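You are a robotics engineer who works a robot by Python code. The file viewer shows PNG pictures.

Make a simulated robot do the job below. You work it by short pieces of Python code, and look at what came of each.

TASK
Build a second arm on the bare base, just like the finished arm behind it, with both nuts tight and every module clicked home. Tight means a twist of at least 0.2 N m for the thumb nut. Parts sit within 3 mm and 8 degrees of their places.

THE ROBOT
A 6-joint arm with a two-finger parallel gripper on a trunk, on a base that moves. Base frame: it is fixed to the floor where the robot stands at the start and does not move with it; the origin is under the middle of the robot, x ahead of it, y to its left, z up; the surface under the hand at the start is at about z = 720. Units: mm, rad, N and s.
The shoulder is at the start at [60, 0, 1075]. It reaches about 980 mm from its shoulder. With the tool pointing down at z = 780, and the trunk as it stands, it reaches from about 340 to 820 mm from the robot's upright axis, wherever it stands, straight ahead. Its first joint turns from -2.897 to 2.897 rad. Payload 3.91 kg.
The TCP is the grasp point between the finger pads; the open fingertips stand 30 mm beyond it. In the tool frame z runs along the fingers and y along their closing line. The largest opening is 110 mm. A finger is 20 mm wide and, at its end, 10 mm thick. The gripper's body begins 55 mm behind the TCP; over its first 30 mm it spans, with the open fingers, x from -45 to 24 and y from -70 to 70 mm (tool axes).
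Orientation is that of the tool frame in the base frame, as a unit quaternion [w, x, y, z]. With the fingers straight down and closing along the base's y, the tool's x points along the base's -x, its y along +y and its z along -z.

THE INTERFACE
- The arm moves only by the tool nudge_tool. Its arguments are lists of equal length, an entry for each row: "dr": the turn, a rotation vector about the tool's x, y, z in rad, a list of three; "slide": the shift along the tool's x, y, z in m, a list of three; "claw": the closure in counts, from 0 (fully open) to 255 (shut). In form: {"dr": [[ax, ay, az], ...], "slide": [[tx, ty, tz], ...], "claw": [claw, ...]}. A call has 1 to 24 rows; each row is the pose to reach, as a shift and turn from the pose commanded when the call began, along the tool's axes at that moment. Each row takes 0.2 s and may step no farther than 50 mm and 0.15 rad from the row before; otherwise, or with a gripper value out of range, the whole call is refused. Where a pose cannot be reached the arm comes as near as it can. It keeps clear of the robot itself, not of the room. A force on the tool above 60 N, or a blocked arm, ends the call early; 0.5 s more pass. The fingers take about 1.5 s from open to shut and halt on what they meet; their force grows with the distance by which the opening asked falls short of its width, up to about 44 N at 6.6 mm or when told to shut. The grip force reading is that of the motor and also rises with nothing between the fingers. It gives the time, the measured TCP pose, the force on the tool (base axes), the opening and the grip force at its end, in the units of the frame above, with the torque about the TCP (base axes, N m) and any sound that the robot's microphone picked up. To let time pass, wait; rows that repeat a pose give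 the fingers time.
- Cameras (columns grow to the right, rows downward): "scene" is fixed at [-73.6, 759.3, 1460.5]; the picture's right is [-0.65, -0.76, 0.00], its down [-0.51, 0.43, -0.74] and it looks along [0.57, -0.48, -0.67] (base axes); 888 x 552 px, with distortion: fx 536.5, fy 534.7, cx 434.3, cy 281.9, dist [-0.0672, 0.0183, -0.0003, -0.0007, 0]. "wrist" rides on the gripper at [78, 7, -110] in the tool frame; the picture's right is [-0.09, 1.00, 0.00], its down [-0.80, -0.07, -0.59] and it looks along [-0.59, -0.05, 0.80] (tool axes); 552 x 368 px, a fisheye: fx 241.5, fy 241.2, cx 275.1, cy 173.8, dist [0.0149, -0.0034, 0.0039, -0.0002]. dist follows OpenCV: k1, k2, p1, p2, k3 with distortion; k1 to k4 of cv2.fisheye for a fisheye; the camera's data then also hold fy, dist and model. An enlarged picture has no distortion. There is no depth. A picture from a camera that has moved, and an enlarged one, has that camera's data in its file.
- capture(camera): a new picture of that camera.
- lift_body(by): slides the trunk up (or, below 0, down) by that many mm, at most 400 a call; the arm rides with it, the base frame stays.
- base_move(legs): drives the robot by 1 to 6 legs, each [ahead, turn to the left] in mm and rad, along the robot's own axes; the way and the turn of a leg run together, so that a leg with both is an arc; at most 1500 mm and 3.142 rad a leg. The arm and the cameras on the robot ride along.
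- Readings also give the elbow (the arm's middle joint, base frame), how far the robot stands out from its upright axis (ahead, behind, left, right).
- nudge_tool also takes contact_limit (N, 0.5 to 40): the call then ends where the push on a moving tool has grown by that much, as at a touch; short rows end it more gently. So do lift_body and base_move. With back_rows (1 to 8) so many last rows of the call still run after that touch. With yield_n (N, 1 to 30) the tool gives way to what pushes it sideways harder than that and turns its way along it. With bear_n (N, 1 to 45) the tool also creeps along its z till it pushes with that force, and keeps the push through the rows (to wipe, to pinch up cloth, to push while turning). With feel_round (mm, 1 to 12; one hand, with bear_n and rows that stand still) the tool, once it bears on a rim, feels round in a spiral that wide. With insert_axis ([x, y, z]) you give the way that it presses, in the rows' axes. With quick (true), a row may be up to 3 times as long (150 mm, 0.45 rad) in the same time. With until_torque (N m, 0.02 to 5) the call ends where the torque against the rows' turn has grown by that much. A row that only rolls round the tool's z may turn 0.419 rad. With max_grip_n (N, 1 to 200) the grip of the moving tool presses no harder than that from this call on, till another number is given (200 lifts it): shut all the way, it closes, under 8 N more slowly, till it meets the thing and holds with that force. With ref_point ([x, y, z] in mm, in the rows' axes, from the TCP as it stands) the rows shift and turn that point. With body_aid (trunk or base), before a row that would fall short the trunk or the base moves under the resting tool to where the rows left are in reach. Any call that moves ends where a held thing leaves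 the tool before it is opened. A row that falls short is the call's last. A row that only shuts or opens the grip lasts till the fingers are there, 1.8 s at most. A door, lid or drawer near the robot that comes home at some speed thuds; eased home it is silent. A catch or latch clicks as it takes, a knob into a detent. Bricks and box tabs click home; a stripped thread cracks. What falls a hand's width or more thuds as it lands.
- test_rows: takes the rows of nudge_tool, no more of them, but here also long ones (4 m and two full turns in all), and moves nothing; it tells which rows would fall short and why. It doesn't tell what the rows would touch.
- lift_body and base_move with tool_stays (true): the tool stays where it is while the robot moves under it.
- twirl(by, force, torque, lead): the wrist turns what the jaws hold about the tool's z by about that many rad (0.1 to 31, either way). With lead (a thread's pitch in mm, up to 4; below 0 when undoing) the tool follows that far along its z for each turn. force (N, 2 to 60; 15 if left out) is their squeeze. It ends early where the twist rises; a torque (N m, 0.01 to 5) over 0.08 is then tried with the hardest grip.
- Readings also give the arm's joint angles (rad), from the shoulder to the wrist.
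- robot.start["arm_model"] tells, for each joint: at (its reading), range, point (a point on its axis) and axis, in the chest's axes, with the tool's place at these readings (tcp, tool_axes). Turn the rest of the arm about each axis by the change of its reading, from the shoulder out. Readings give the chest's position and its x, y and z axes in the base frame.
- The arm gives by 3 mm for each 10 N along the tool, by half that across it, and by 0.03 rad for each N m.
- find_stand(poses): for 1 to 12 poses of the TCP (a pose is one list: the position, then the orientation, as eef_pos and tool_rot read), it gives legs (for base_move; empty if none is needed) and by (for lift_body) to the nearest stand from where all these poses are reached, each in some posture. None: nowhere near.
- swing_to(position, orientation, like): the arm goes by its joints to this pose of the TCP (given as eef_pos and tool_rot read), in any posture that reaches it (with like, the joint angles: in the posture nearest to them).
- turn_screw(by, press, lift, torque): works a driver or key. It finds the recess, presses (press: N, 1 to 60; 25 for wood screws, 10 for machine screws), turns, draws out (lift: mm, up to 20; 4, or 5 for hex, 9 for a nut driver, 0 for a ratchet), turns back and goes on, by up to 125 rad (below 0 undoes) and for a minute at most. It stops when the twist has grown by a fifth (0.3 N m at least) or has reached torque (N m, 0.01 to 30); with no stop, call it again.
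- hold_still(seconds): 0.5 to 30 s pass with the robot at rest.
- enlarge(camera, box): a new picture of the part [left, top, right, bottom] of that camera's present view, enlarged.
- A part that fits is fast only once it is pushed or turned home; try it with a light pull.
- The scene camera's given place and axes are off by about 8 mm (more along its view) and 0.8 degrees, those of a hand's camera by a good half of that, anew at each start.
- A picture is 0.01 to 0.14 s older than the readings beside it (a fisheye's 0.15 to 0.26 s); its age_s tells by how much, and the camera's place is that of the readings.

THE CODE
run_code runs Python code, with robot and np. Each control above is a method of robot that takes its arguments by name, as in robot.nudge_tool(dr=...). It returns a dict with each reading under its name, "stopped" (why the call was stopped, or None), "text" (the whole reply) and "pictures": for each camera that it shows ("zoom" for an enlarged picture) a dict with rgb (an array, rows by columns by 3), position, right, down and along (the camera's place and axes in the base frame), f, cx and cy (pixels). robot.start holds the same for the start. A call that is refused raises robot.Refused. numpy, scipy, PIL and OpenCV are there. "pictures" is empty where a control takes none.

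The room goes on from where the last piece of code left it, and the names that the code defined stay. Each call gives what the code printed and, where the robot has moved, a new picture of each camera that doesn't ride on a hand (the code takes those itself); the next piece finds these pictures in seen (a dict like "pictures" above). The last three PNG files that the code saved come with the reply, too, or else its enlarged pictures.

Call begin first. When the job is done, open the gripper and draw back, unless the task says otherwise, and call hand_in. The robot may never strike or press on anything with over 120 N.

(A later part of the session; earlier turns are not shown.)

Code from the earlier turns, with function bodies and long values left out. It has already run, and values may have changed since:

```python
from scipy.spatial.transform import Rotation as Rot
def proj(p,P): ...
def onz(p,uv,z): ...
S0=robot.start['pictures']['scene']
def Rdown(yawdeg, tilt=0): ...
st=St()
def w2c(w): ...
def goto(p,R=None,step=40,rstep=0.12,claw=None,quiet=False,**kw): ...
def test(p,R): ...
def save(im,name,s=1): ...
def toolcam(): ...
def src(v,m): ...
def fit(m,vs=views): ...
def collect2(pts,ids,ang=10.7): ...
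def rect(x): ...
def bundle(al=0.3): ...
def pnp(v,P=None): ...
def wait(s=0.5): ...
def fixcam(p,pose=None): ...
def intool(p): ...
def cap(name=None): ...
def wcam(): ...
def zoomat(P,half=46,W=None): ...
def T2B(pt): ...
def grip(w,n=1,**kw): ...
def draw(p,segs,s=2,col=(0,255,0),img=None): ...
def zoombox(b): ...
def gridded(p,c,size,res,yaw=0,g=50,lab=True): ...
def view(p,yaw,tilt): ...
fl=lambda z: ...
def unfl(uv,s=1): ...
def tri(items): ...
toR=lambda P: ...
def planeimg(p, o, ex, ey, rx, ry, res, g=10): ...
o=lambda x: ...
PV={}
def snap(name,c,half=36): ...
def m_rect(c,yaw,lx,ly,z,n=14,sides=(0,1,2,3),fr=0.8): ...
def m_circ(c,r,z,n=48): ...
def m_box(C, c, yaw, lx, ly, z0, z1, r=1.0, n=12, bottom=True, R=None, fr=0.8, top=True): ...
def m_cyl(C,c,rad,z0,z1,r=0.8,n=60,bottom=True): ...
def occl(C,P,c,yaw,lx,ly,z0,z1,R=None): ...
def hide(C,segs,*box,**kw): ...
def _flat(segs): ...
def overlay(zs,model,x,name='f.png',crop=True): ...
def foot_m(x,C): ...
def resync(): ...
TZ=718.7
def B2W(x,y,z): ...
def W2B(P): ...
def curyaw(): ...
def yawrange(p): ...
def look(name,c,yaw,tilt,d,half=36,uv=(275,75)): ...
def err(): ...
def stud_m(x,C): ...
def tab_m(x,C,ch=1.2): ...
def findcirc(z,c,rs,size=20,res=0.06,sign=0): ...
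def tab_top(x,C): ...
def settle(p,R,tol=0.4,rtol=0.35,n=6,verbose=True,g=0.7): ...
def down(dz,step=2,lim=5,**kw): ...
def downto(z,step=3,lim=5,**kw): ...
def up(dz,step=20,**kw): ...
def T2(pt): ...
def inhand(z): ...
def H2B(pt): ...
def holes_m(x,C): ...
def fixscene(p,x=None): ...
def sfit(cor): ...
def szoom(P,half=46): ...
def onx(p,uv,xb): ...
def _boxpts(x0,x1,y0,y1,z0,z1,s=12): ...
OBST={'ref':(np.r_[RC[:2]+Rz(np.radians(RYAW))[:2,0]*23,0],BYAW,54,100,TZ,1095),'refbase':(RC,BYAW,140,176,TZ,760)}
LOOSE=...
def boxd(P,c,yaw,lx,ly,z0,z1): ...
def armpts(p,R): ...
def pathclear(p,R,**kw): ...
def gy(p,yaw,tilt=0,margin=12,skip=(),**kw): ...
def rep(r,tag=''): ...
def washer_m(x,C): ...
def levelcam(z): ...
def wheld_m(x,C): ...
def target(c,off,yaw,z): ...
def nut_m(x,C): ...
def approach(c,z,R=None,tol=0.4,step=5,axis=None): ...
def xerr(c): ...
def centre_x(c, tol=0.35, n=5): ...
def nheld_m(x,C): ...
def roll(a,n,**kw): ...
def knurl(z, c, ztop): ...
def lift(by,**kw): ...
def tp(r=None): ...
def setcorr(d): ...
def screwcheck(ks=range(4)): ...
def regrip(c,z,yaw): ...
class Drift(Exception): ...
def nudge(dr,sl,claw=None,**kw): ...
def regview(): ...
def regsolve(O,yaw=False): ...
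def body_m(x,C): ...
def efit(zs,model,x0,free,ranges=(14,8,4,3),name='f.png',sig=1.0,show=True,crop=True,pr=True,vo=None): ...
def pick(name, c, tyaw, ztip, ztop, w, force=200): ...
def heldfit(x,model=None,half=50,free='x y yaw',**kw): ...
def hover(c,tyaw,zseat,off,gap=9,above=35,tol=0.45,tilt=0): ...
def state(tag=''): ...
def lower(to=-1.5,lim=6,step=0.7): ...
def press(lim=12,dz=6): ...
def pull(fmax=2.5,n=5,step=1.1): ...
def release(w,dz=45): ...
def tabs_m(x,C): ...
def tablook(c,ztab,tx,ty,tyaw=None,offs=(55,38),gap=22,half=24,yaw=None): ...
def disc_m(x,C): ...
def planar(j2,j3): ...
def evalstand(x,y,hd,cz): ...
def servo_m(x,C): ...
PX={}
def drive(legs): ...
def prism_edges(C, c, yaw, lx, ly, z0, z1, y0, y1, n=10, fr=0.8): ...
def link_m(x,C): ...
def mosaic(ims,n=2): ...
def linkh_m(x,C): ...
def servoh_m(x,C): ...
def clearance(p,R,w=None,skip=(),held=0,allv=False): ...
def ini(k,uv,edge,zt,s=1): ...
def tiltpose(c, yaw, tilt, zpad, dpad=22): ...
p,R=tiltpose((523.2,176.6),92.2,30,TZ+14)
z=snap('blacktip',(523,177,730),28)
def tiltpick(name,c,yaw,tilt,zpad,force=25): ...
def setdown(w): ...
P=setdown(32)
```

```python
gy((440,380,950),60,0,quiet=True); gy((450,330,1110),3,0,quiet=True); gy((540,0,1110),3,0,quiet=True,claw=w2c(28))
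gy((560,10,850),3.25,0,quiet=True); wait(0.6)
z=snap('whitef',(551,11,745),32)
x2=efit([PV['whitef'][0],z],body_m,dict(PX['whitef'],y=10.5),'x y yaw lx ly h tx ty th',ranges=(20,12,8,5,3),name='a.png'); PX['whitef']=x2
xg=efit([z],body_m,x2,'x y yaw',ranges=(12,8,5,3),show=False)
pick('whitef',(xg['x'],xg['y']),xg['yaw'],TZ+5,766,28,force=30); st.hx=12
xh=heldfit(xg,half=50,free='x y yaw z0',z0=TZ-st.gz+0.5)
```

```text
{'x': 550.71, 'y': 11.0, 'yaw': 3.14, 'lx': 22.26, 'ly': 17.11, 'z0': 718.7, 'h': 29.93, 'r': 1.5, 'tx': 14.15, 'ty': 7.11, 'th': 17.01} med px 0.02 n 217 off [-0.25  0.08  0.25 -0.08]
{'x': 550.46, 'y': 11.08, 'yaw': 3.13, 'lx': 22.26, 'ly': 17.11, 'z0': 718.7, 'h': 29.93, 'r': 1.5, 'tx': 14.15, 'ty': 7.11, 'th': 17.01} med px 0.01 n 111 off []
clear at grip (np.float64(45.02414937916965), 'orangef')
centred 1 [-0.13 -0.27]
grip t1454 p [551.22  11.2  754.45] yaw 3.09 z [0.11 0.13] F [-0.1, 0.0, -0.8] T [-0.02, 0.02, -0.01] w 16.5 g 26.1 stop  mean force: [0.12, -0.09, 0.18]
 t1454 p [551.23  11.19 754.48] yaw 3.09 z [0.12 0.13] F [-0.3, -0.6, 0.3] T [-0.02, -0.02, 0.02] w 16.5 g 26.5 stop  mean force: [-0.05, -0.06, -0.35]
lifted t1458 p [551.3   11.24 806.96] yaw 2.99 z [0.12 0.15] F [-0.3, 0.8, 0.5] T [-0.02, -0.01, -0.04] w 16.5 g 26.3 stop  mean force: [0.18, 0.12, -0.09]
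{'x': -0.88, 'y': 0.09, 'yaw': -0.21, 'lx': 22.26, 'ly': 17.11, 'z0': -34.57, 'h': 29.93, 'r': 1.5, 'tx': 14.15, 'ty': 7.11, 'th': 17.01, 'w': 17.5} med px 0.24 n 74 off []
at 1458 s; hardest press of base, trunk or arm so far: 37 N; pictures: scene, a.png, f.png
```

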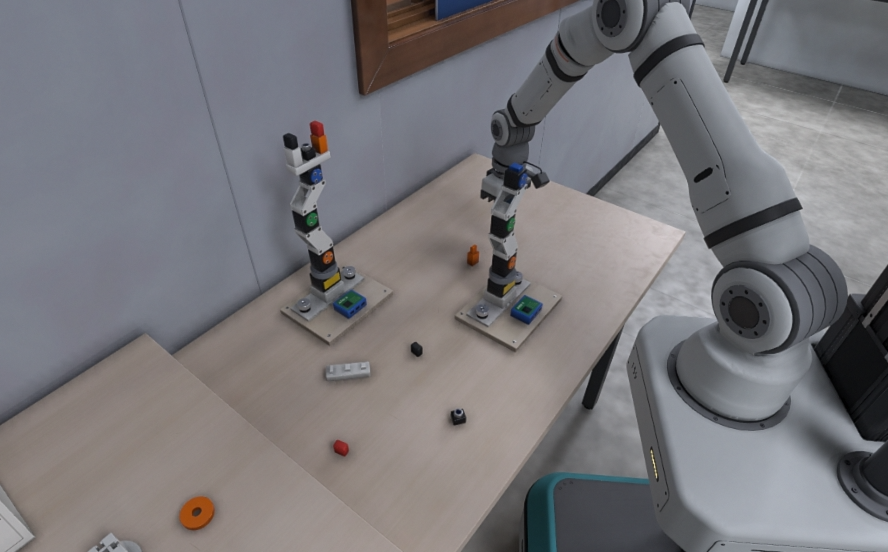

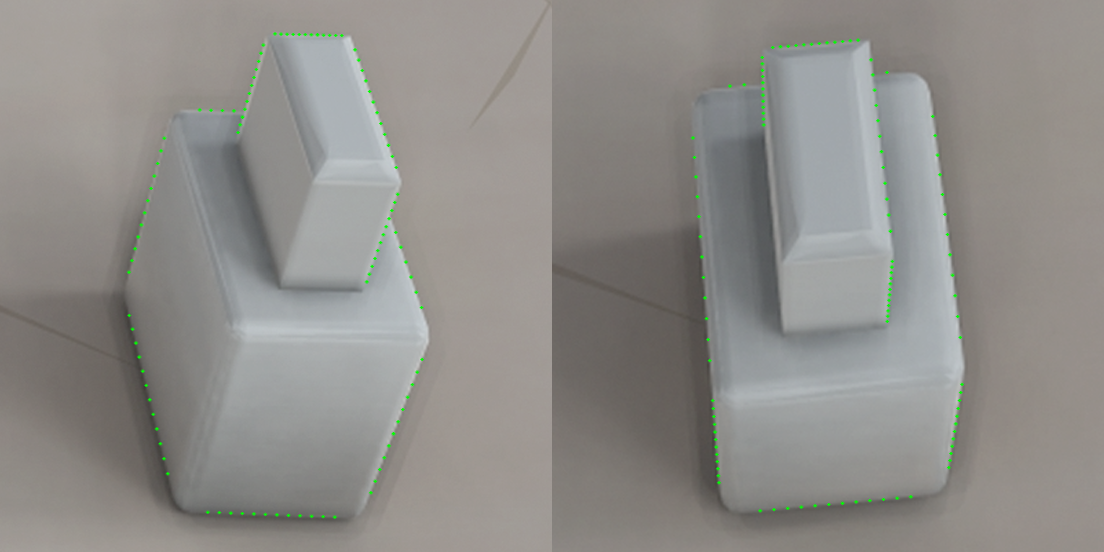

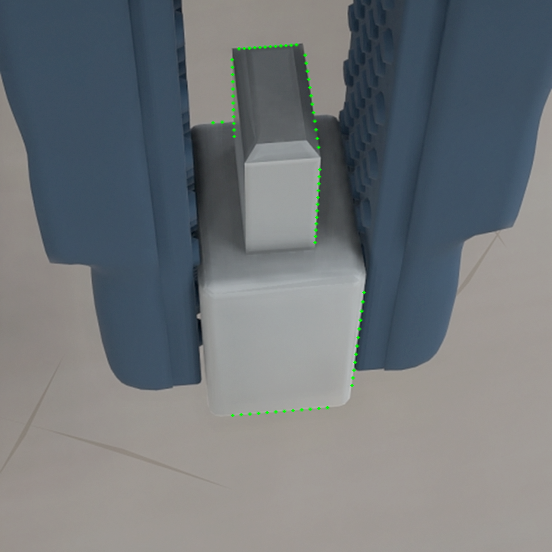

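```python
import inspect
p,R=tp()
print(p, R.round(3))
print(vars(st))
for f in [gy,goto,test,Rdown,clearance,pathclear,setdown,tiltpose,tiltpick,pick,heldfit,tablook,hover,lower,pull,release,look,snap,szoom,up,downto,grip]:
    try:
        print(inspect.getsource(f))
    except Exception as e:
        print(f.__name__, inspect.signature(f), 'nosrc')
print(LOOSE)
print(OBST)
print(PX)
```

```text
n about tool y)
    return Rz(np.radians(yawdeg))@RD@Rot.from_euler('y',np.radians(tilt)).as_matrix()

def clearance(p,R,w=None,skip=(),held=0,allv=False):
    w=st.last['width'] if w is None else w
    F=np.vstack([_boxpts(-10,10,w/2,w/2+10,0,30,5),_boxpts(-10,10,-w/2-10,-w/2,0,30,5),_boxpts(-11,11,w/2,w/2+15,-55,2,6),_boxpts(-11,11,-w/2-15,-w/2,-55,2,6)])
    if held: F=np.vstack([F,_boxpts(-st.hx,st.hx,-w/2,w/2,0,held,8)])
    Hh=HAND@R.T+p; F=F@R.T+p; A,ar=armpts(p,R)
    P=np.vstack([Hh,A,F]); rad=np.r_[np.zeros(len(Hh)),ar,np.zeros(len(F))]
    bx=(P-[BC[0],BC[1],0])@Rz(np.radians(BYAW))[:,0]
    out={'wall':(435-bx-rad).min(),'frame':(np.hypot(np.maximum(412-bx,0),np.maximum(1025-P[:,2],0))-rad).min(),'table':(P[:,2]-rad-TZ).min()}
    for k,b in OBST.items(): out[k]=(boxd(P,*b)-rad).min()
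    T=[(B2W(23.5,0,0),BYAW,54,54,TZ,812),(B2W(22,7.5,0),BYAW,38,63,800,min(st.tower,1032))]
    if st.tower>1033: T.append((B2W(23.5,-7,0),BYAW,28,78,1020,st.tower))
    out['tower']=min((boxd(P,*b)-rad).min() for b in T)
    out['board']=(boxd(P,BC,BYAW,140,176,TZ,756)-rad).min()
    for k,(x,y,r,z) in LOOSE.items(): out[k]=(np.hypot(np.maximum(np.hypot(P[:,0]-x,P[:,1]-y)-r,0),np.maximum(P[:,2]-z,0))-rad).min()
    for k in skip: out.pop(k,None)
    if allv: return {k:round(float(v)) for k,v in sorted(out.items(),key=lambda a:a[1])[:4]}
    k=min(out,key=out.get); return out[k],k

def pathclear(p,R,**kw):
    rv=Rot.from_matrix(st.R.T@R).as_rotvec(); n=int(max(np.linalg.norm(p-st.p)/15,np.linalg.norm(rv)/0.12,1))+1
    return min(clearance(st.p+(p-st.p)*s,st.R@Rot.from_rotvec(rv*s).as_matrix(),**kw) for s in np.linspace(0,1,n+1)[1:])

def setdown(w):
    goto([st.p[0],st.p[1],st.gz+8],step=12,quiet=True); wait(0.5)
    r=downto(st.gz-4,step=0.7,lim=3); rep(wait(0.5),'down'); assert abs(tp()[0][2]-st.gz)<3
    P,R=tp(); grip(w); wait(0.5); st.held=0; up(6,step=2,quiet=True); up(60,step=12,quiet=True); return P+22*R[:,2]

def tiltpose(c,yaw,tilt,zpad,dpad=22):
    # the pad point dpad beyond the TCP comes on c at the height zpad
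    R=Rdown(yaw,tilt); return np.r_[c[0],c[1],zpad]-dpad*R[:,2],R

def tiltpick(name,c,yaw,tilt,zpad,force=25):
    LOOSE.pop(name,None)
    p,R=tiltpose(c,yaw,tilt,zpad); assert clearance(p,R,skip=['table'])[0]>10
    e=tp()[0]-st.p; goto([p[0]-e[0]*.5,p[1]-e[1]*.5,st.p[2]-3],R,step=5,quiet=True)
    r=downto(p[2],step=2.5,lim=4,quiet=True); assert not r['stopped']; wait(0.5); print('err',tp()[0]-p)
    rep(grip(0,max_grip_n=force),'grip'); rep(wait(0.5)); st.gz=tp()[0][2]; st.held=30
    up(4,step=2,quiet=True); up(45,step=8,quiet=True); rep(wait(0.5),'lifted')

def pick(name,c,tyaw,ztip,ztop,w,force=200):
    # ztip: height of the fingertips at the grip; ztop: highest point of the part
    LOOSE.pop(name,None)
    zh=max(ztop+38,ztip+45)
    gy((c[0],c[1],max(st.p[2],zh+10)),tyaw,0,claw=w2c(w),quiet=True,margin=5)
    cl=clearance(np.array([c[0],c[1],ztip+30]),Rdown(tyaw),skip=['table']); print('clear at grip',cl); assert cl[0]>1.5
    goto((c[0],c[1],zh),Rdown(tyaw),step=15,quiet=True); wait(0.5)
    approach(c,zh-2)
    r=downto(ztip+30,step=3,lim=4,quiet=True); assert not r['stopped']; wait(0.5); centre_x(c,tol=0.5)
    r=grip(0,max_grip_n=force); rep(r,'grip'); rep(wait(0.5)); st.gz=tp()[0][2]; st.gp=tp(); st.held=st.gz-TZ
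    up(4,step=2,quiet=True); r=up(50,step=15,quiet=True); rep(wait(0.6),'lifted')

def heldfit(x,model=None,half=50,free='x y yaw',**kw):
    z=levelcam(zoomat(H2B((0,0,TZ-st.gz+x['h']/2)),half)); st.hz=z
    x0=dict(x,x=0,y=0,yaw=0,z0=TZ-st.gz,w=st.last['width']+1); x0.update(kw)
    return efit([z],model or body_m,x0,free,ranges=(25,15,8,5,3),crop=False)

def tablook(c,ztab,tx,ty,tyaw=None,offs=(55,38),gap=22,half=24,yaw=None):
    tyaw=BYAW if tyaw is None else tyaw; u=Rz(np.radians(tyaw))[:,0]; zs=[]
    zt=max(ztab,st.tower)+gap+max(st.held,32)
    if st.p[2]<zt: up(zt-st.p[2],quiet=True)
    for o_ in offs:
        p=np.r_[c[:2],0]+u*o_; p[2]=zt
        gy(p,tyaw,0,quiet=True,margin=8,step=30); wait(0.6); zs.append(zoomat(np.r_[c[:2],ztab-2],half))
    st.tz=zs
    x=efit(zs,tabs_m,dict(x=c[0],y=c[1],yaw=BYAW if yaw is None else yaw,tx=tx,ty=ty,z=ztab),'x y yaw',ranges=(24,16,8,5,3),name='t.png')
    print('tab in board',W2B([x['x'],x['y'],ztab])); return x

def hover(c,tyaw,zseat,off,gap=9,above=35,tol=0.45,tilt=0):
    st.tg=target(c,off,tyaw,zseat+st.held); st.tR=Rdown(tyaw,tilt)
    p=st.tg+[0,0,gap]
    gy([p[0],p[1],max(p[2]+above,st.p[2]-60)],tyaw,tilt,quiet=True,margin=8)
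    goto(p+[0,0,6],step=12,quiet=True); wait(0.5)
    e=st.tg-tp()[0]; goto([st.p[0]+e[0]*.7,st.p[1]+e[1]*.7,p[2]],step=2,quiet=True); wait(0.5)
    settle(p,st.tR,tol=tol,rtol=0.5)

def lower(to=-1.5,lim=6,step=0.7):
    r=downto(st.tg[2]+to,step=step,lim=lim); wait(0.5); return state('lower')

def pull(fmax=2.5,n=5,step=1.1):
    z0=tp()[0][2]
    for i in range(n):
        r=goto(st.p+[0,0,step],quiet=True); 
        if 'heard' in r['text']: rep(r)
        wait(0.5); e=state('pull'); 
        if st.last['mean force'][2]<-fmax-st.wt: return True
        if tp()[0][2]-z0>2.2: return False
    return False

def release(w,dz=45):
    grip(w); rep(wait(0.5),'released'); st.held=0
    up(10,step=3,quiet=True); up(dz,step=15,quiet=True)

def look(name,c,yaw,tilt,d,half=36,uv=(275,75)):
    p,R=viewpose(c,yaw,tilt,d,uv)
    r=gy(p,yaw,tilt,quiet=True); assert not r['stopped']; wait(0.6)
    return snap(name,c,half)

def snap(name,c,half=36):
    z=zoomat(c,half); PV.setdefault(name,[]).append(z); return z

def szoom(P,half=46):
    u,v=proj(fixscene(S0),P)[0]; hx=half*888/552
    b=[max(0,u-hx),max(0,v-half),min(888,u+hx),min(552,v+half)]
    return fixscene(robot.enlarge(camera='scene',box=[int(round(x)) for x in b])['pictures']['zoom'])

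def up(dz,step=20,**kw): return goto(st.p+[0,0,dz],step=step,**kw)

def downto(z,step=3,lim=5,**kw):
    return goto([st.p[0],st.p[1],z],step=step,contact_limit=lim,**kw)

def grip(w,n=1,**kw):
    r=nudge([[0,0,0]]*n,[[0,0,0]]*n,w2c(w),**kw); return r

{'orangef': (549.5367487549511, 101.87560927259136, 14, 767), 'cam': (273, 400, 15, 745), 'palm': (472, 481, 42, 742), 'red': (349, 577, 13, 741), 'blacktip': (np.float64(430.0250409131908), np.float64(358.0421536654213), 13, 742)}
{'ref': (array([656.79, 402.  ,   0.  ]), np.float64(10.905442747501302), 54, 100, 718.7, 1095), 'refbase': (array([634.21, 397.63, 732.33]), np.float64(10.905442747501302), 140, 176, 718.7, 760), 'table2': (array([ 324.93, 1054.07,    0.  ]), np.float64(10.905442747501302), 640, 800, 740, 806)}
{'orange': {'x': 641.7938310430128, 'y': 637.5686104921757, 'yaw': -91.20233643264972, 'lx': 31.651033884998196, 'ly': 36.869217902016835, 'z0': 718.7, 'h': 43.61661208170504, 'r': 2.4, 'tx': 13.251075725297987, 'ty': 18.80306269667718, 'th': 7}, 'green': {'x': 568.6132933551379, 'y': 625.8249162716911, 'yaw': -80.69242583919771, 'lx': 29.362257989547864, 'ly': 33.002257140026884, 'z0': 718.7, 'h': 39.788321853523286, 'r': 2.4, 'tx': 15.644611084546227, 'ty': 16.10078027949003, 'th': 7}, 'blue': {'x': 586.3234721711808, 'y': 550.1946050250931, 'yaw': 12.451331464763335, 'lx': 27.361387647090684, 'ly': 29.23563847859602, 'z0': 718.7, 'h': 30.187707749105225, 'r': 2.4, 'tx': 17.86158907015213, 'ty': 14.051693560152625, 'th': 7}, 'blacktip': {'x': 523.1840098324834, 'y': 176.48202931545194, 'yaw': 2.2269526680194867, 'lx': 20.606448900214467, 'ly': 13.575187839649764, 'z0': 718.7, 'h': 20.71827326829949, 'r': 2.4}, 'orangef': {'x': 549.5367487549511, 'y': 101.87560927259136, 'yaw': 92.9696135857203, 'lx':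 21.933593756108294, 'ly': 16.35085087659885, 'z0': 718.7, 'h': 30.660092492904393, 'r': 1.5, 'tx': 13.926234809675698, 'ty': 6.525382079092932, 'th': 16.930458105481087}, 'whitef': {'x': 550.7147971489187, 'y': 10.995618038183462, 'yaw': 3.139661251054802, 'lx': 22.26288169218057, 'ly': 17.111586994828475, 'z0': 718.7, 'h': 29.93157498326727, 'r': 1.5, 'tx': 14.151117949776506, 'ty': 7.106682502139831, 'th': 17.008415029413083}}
at 1458 s; hardest press of base, trunk or arm so far: 37 N; pictures: none, as the robot has not moved
```

```python
p,R=tp()
print(p, R.round(3))
print({k:(v if np.isscalar(v) else type(v).__name__) for k,v in vars(st).items()})
```

```text
[551.3   11.24 806.96] [[-1.   -0.05  0.  ]
 [-0.05  1.    0.  ]
 [-0.    0.   -1.  ]]
{'last': 'dict', 'claw': 255, 'p': 'ndarray', 'R': 'ndarray', 'tower': 1032, 'held': np.float64(35.77771662538942), 'corr': 'ndarray', 'cyaw': np.float64(-0.0008811893984926756), 'gz': np.float64(754.4777166253895), 'gp': 'tuple', 'hz': 'dict', 'tg': 'ndarray', 'tR': 'ndarray', 'wt': 0.4, 'tz': 'list', 'hx': 12}
at 1458 s; hardest press of base, trunk or arm so far: 37 N; pictures: none, as the robot has not moved
```

```python
s=robot.capture(camera='scene')['pictures']['scene']
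from PIL import Image
Image.fromarray(s['rgb']).save('s.png')
print(list(PV.keys()), [len(v) for v in PV.values()])
```

```text
['orangef', 'whitef', 'blacktip', 'nut1', 'disc', 'washer1', 'foot', 'board', 's0', 's1', 'btab', 'washer2', 'nut2', 'foottab', 'ctrl', 'yellow', 'orange', 'green', 'blue', 'linkA', 'palm', 'red', 'linkB'] [2, 3, 3, 3, 2, 3, 6, 4, 4, 4, 4, 1, 2, 1, 2, 2, 3, 3, 3, 3, 4, 2, 3]
at 1458 s; hardest press of base, trunk or arm so far: 37 N; pictures: s.png
```

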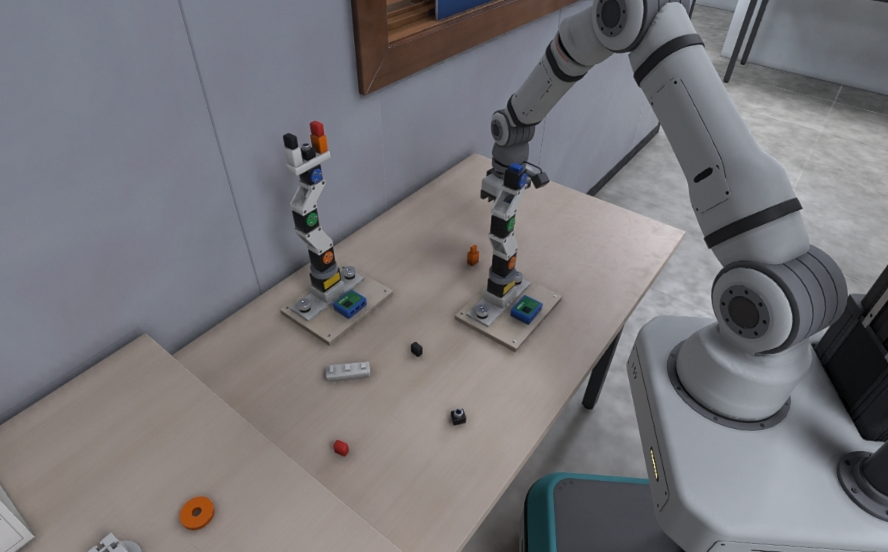

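```python
r=gy((545,5,960),3.1,0,quiet=True)
r=gy((540,0,1115),3.1,0,quiet=True)
r=gy((450,330,1115),10,0,quiet=True)
r=gy((400,380,950),30,0)
print(r['joints'] if 'joints' in r else r['text'])
print(clearance(st.p,st.R,held=st.held,allv=True))
```

```text
goto t1465 p [400.1  379.75 950.95] yaw 29.94 z [-0.13  0.16] F [0.8, -0.1, 0.4] T [0.01, 0.0, 0.02] w 16.5 g 26.0 stop  
clock: 1465.3
eef_pos: [398.1, 380.4, 951.3]
tool_rot: [-0.002, -0.26, 0.966, 0.001]
force: [0.8, -0.1, 0.4]
wrist_torque: [0.01, 0.0, 0.02]
width: 16.5
grip_force: 26.0
joint angles: [0.241, 0.379, 0.0, 2.011, 0.005, 0.752, -0.016]
elbow: [159.1, 241.3, 1399.8]
joints allow a turn about the tool's z of: [2.967, -2.967]
trunk travel left (down, up): [-469.0, 141.0]
robot x, y, heading: [-48.9, 114.8, 0.755]
stands out: [565.0, 260.0, 263.0, 263.0]
chest position: [-47.2, 112.0, 1043.7]
chest axes: [[0.7303, 0.6831, -0.0002], [-0.6831, 0.7303, 0.0001], [0.0002, 0.0, 1.0]]
hardest press of base, trunk or arm so far: 37 N
stops so far: 1
{'tower': 123, 'blacktip': 173, 'ref': 178, 'palm': 185}
at 1465 s; hardest press of base, trunk or arm so far: 37 N; pictures: scene
```

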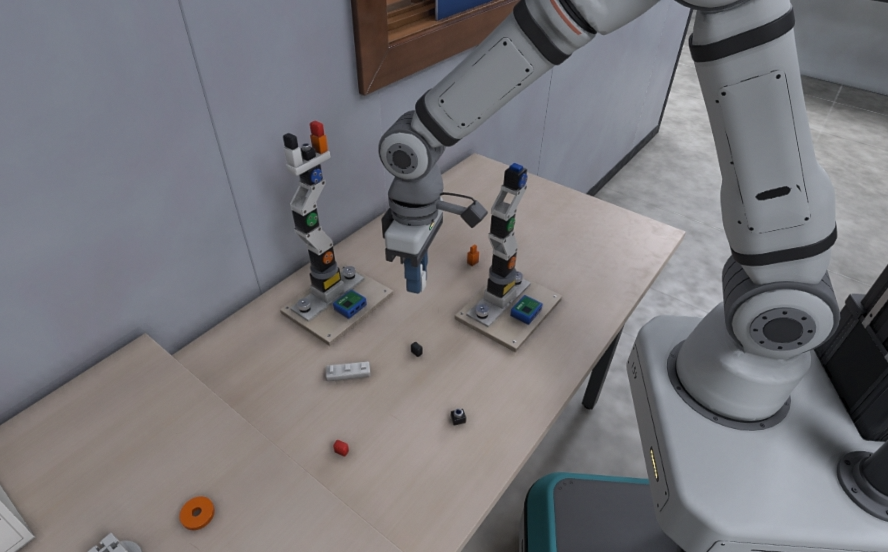

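```python
R0=st.R.copy(); p0=st.p.copy(); W0=p0-180*R0[:,2]
def showpose(az,ang,W=W0,R0=R0):
    ax=np.array([np.sin(np.radians(az)),-np.cos(np.radians(az)),0])
    R=Rot.from_rotvec(ax*np.radians(ang)).as_matrix()@R0
    return W+180*R[:,2],R
for az in (120,135):
  for ang in (35,70,105,120):
    p,R=showpose(az,ang); v=S0['position']-p; v/=np.linalg.norm(v)
    print(az,ang,p.round(),'view ang',np.degrees(np.arccos(v@R[:,2])).round(),proj(fixscene(S0),p+35*R[:,2]).round(),clearance(p,R,held=st.held,allv=True),test(p,R)[:150])
```

```text
120 35 [348. 469. 983.] view ang 100.0 [[384. 325.]] {'tower': 161, 'ref': 181, 'table2': 213, 'cam': 217} every row is in reach
120 70 [ 315.  526. 1068.] view ang 67.0 [[350. 309.]] {'tower': 147, 'ref': 176, 'table': 250, 'table2': 252} every row is in reach
120 105 [ 313.  531. 1177.] view ang 32.0 [[334. 215.]] {'tower': 139, 'ref': 173, 'table': 250, 'frame': 308} every row is in reach
120 120 [ 322.  515. 1220.] view ang 25.0 [[338. 155.]] {'tower': 138, 'ref': 173, 'table': 250, 'frame': 309} every row is in reach
135 35 [327. 453. 983.] view ang 99.0 [[407. 328.]] {'tower': 158, 'ref': 178, 'cam': 210, 'table2': 221} every row is in reach
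135 70 [ 280.  500. 1068.] view ang 62.0 [[397. 316.]] {'tower': 150, 'ref': 170, 'table': 250, 'table2': 260} every row is in reach
135 105 [ 277.  503. 1177.] view ang 20.0 [[390. 222.]] {'tower': 142, 'ref': 168, 'table': 250, 'frame': 302} every row is in reach
135 120 [ 290.  490. 1220.] view ang 8.0 [[390. 160.]] {'tower': 141, 'ref': 168, 'table': 250, 'frame': 304} would fall short: row 1 (row 1: joint 5 at its end (1 is at the shoulder); short by 41.0 mm and 0.297 rad; the last pose is in reach with the trunk mo
at 1465 s; hardest press of base, trunk or arm so far: 37 N; pictures: scene
```

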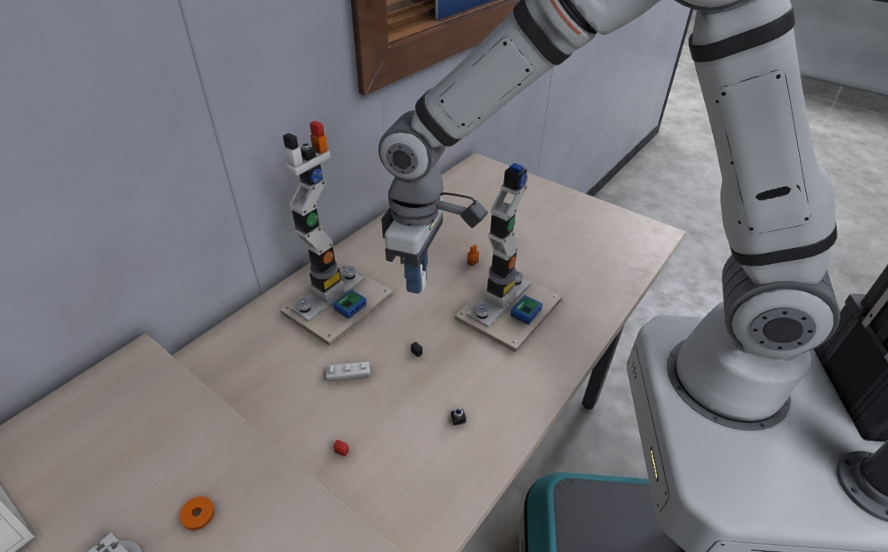

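```python
for ang in (26,52,78,105):
    p,R=showpose(125,ang); assert 'every row' in test(p,R); assert pathclear(p,R,held=st.held)[0]>80
    r=goto(p,R,step=25,rstep=0.09,quiet=True); assert not r['stopped']
wait(0.7); print(st.last['joint angles'], st.last['width'])
P,R=tp(); zz=szoom(P+35.8*R[:,2],half=24); save(zz['rgb'],'u.png'); print(zz['rgb'].shape)
```

```text
[0.29, 0.44, 0.0, 2.025, 1.625, 1.866, -0.778] 16.5
(549, 888, 3)
at 1474 s; hardest press of base, trunk or arm so far: 37 N; pictures: scene, u.png
```

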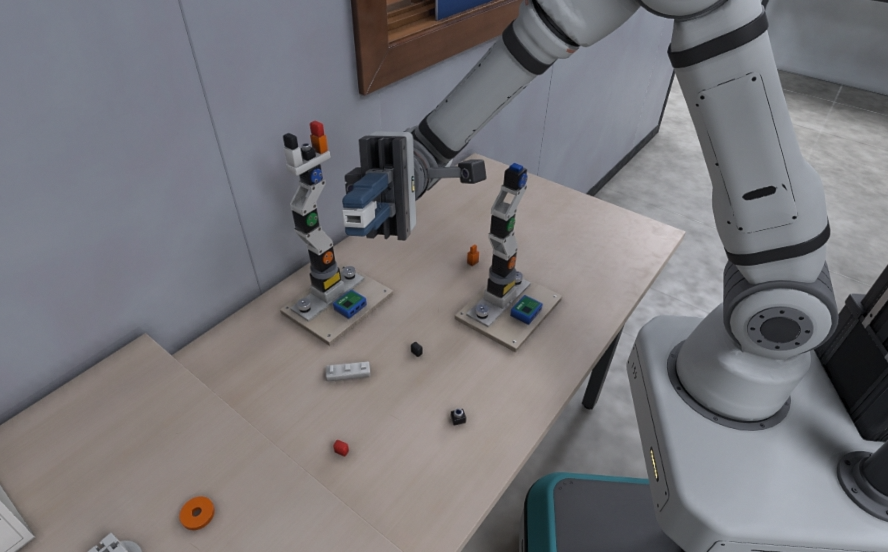

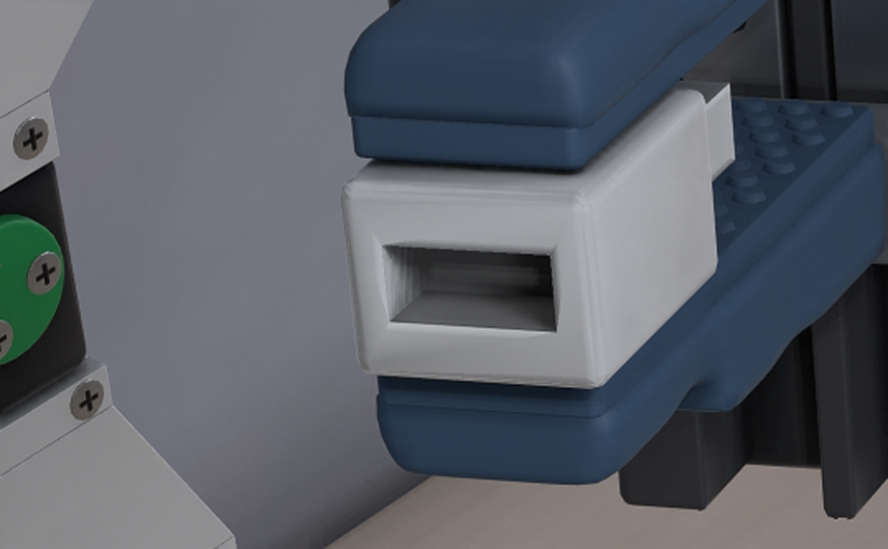

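```python
im=planeimg(zz,P+35*R[:,2],R[:,0],R[:,1],(-16,16),(-12,12),0.05,g=2); save(im,'u2.png')
for ang in (78,52,26,0):
    p,R=showpose(125,ang); assert 'every row' in test(p,R)
    r=goto(p,R,step=25,rstep=0.09,quiet=True); assert not r['stopped']
gy((372,445,830),10.3,0,quiet=True); wait(0.5)
xh=heldfit(PX['whitef'],free='x y yaw z0',z0=-34.6)
c=setdown(40); print(c)
LOOSE['whitef']=(c[0],c[1],14,767)
```

```text
Traceback (most recent call last):
  File "code67", line 14, in heldfit
    z=levelcam(zoomat(H2B((0,0,TZ-st.gz+x['h']/2)),half)); st.hz=z
               ~~~~~~^^^^^^^^^^^^^^^^^^^^^^^^^^^^^^^^^^^
  File "code15", line 21, in zoomat
    u,v=proj(wcam(),P)[0]
             ~~~~^^
  File "code15", line 19, in wcam
    def wcam(): return fixcam(W0)
                       ~~~~~~^^^^
  File "code15", line 13, in fixcam
    p=dict(p); p['position']=P+R@CP; p['right'],p['down'],p['along']=(R@CR).T; p['tcp']=P; p['tR']=R; return p
TypeError: cannot convert dictionary update sequence element #0 to a sequence
at 1484 s; hardest press of base, trunk or arm so far: 37 N; pictures: scene, u2.png
```

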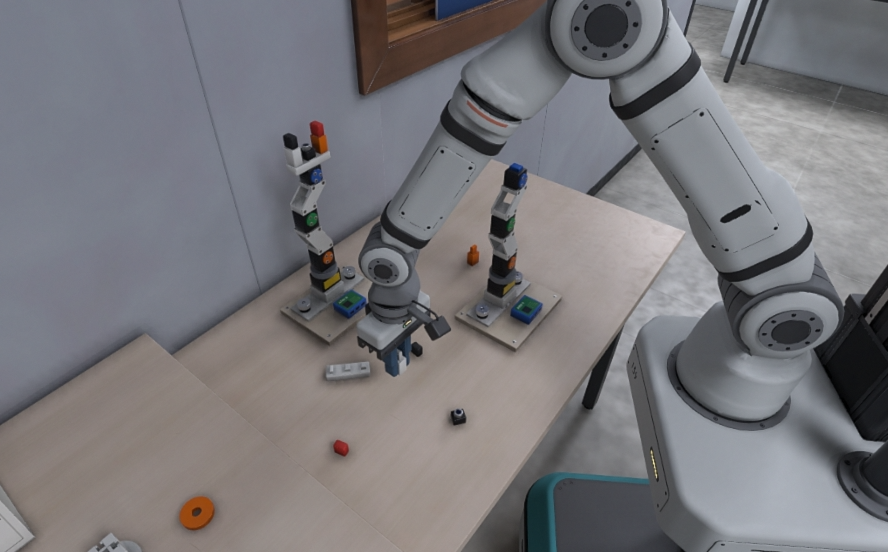

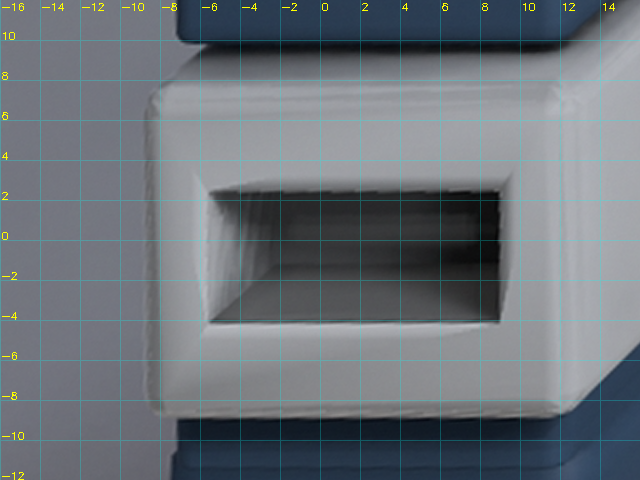

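```python
import types
Wshow=W0.copy(); Rshow=R0.copy()
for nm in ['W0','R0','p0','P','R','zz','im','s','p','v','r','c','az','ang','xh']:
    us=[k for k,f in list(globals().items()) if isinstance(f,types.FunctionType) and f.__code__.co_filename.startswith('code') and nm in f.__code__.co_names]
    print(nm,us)
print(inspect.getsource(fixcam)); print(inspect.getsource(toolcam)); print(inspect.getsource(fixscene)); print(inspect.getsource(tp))
print(robot.start['pictures'].keys(), {k:(v if k!='rgb' else v.shape) for k,v in robot.start['pictures']['wrist'].items()})
```

```text
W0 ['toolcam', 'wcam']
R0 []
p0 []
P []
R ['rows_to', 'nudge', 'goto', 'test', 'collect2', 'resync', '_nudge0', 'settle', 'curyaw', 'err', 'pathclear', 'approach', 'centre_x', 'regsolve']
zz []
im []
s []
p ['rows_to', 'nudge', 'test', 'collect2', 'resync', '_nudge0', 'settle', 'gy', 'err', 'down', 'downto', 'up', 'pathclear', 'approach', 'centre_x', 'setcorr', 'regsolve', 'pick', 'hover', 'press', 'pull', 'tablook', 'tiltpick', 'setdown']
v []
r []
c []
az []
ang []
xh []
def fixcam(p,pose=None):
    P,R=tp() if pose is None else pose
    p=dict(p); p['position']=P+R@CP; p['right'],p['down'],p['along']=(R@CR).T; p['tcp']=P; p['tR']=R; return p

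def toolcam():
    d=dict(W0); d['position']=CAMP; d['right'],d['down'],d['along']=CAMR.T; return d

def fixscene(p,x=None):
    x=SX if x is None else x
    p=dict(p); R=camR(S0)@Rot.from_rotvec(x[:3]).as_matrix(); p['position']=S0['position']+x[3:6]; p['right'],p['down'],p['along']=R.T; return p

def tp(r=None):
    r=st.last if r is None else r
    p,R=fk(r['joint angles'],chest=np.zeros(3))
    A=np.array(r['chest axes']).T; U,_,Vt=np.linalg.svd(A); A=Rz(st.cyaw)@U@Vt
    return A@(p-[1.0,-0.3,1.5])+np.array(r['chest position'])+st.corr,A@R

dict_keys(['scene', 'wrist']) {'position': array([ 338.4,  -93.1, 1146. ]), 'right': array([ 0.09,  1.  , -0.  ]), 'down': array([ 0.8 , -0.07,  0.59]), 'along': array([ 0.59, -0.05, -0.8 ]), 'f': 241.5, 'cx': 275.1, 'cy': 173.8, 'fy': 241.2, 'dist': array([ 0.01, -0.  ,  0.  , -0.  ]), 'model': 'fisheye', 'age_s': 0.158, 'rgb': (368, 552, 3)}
at 1484 s; hardest press of base, trunk or arm so far: 37 N; pictures: none, as the robot has not moved
```

```python
W0=dict(robot.start['pictures']['wrist'])
wait(0.5)
xh=heldfit(PX['whitef'],free='x y yaw z0',z0=-34.6)
c=setdown(40); print(c)
LOOSE['whitef']=(c[0],c[1],14,767)
```

```text
{'x': -0.6, 'y': 0.03, 'yaw': -0.21, 'lx': 22.26, 'ly': 17.11, 'z0': -34.94, 'h': 29.93, 'r': 1.5, 'tx': 14.15, 'ty': 7.11, 'th': 17.01, 'w': 17.5} med px 0.22 n 62 off []
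goto t1491 p [371.42 446.24 753.52] yaw 10.36 z [0.24 0.02] F [0.6, -0.4, 1.7] T [0.02, 0.03, 0.03] w 16.5 g 26.3 stop stopped in row 18: the force on the tool changed by as much as was asked; the commanded po 
down t1492 p [371.41 446.23 753.49] yaw 10.36 z [0.23 0.01] F [0.9, 0.7, -0.1] T [-0.03, 0.01, -0.03] w 16.5 g 26.4 stop  mean force: [0.35, -0.22, 0.54]
[371.5  446.23 731.49]
at 1496 s; hardest press of base, trunk or arm so far: 37 N; pictures: scene, f.png
```

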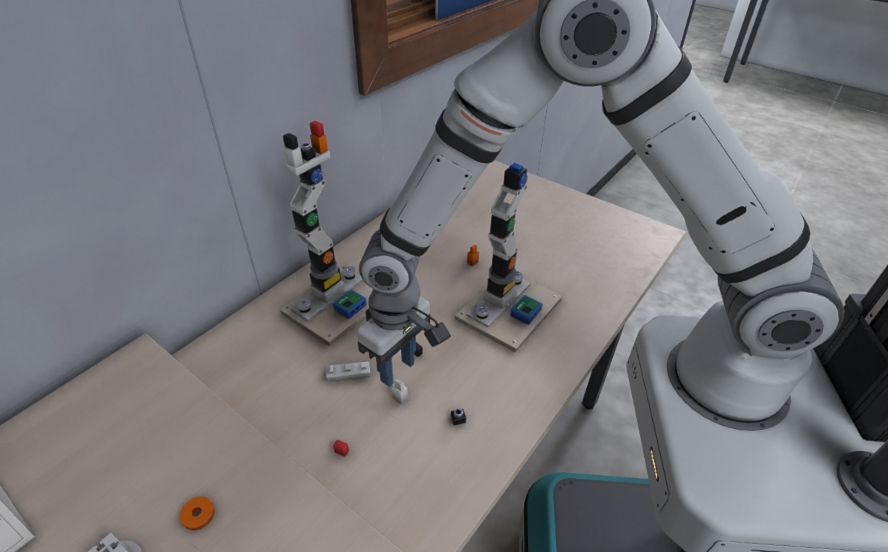

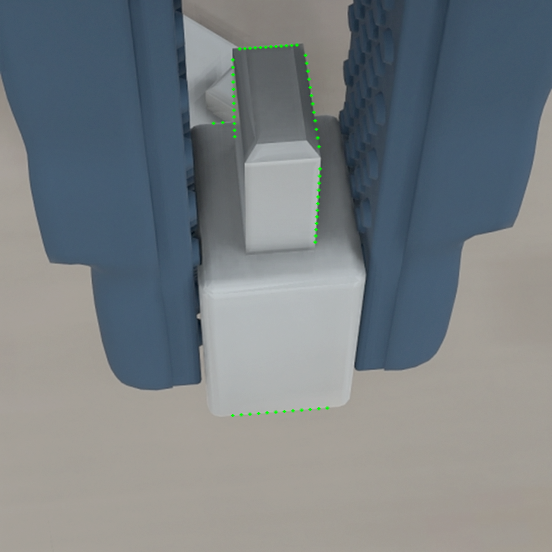

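```python
PX['whitef'].update(x=371,y=446.2,yaw=10.2)
up(30,quiet=True)
PV['cam']=[]; PV['palm_old']=PV['palm']; PV['palm']=[]; PV['red_old']=PV['red']; PV['red']=[]
for yaw in (10,60,100):
    try:
        look('cam',(273,400,728),yaw,0,215,half=26)
    except AssertionError as e: print(yaw,e)
save(mosaic([z['rgb'] for z in PV['cam']],3),'a.png')
print(st.last['joint angles'])
```

```text
[-0.035, 0.529, 0.0, 2.281, 0.009, 0.335, -0.97]
at 1504 s; hardest press of base, trunk or arm so far: 37 N; pictures: scene, a.png
```

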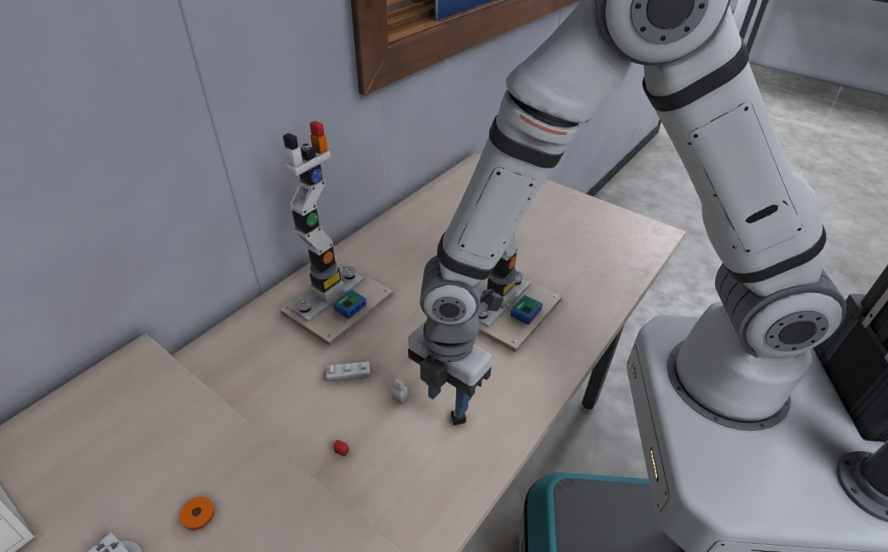

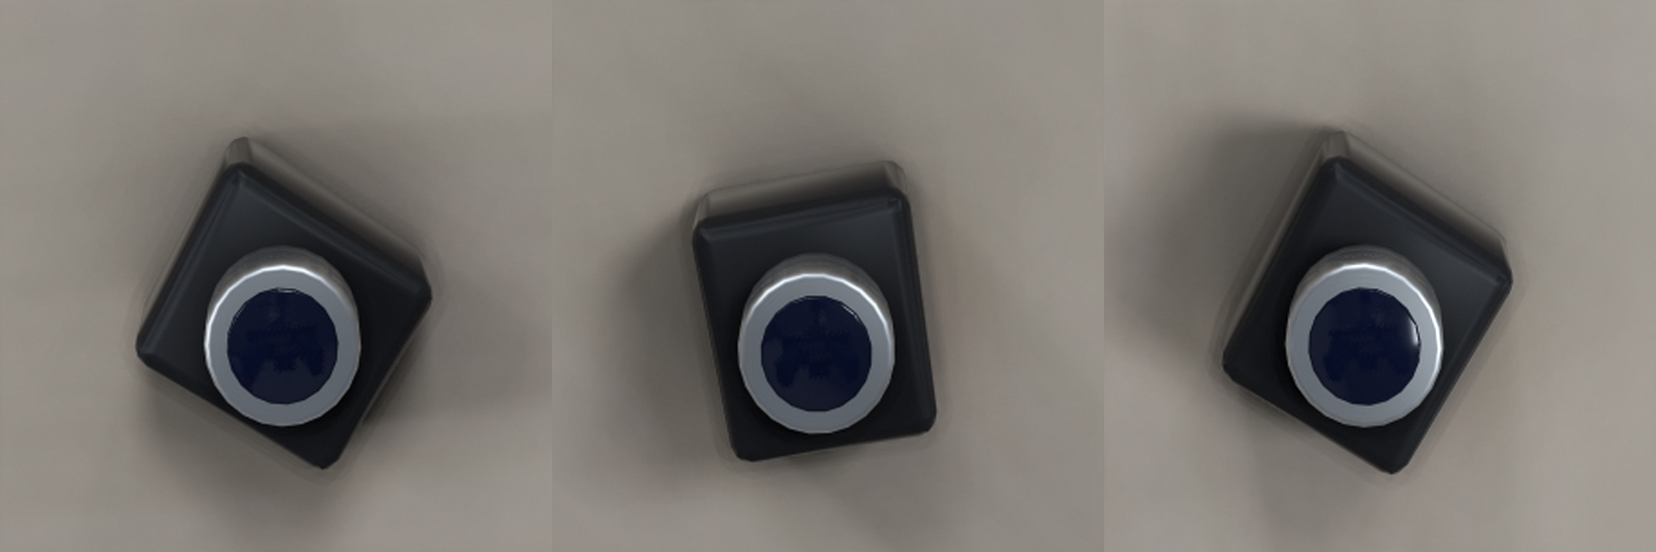

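```python
zs=PV['cam']
print(tri([(zs[0],(283,346)),(zs[1],(816-552,352)),(zs[2],(1364-1104,346))]))
cs=[(240,165),(432,292),(325,467),(137,352)]
print(onz(zs[0],cs,TZ+14))
def cam_m(x,C):
    c=(x['x'],x['y']); z1=x['z0']+x['h']
    b=m_box(C,c,x['yaw'],x['lx'],x['ly'],x['z0'],z1,x.get('r',1.5),bottom=x.get('bot',1)>0)
    b=hide(C,b,c,x['yaw'],15,15,z1,x['z0']+x['hl'])
    b=b+m_circ(c,x['rl'],x['z0']+x['hl'])
    if 'w' in x:
        for sg in(-1,1): b=hide(C,b,(0,sg*(x['w']/2+7)),0,23,16,-31,60)
    return b
```

```text
(array([274.8 , 400.84, 742.81]), np.float64(0.3860325100300402))
[[261.97 395.78 732.7 ]
 [271.06 414.08 732.7 ]
 [287.76 405.68 732.7 ]
 [278.69 387.22 732.7 ]]
at 1504 s; hardest press of base, trunk or arm so far: 37 N; pictures: none, as the robot has not moved
```

```python
x=efit(zs,cam_m,dict(x=274.8,y=400.8,yaw=63,lx=21,ly=19,z0=TZ,h=16,r=1.5,rl=5,hl=24),'x y yaw lx ly h rl hl',ranges=(12,8,5,3),name='f.png')
PX['cam']=x
for yaw in (57,100,147):
    try:
        look('palm',(472,481,730),yaw,0,225,half=58)
    except AssertionError as e: print(yaw,e)
save(mosaic([z['rgb'] for z in PV['palm']],3),'a.png')
```

```text
{'x': 275.55, 'y': 401.73, 'yaw': 64.43, 'lx': 21.89, 'ly': 20.09, 'z0': 718.7, 'h': 11.47, 'r': 1.5, 'rl': 5.06, 'hl': 18.7} med px 0.25 n 360 off [-0.31  1.14 -0.43 -0.44  0.74 -0.7 ]
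at 1513 s; hardest press of base, trunk or arm so far: 37 N; pictures: scene, f.png, a.png
```

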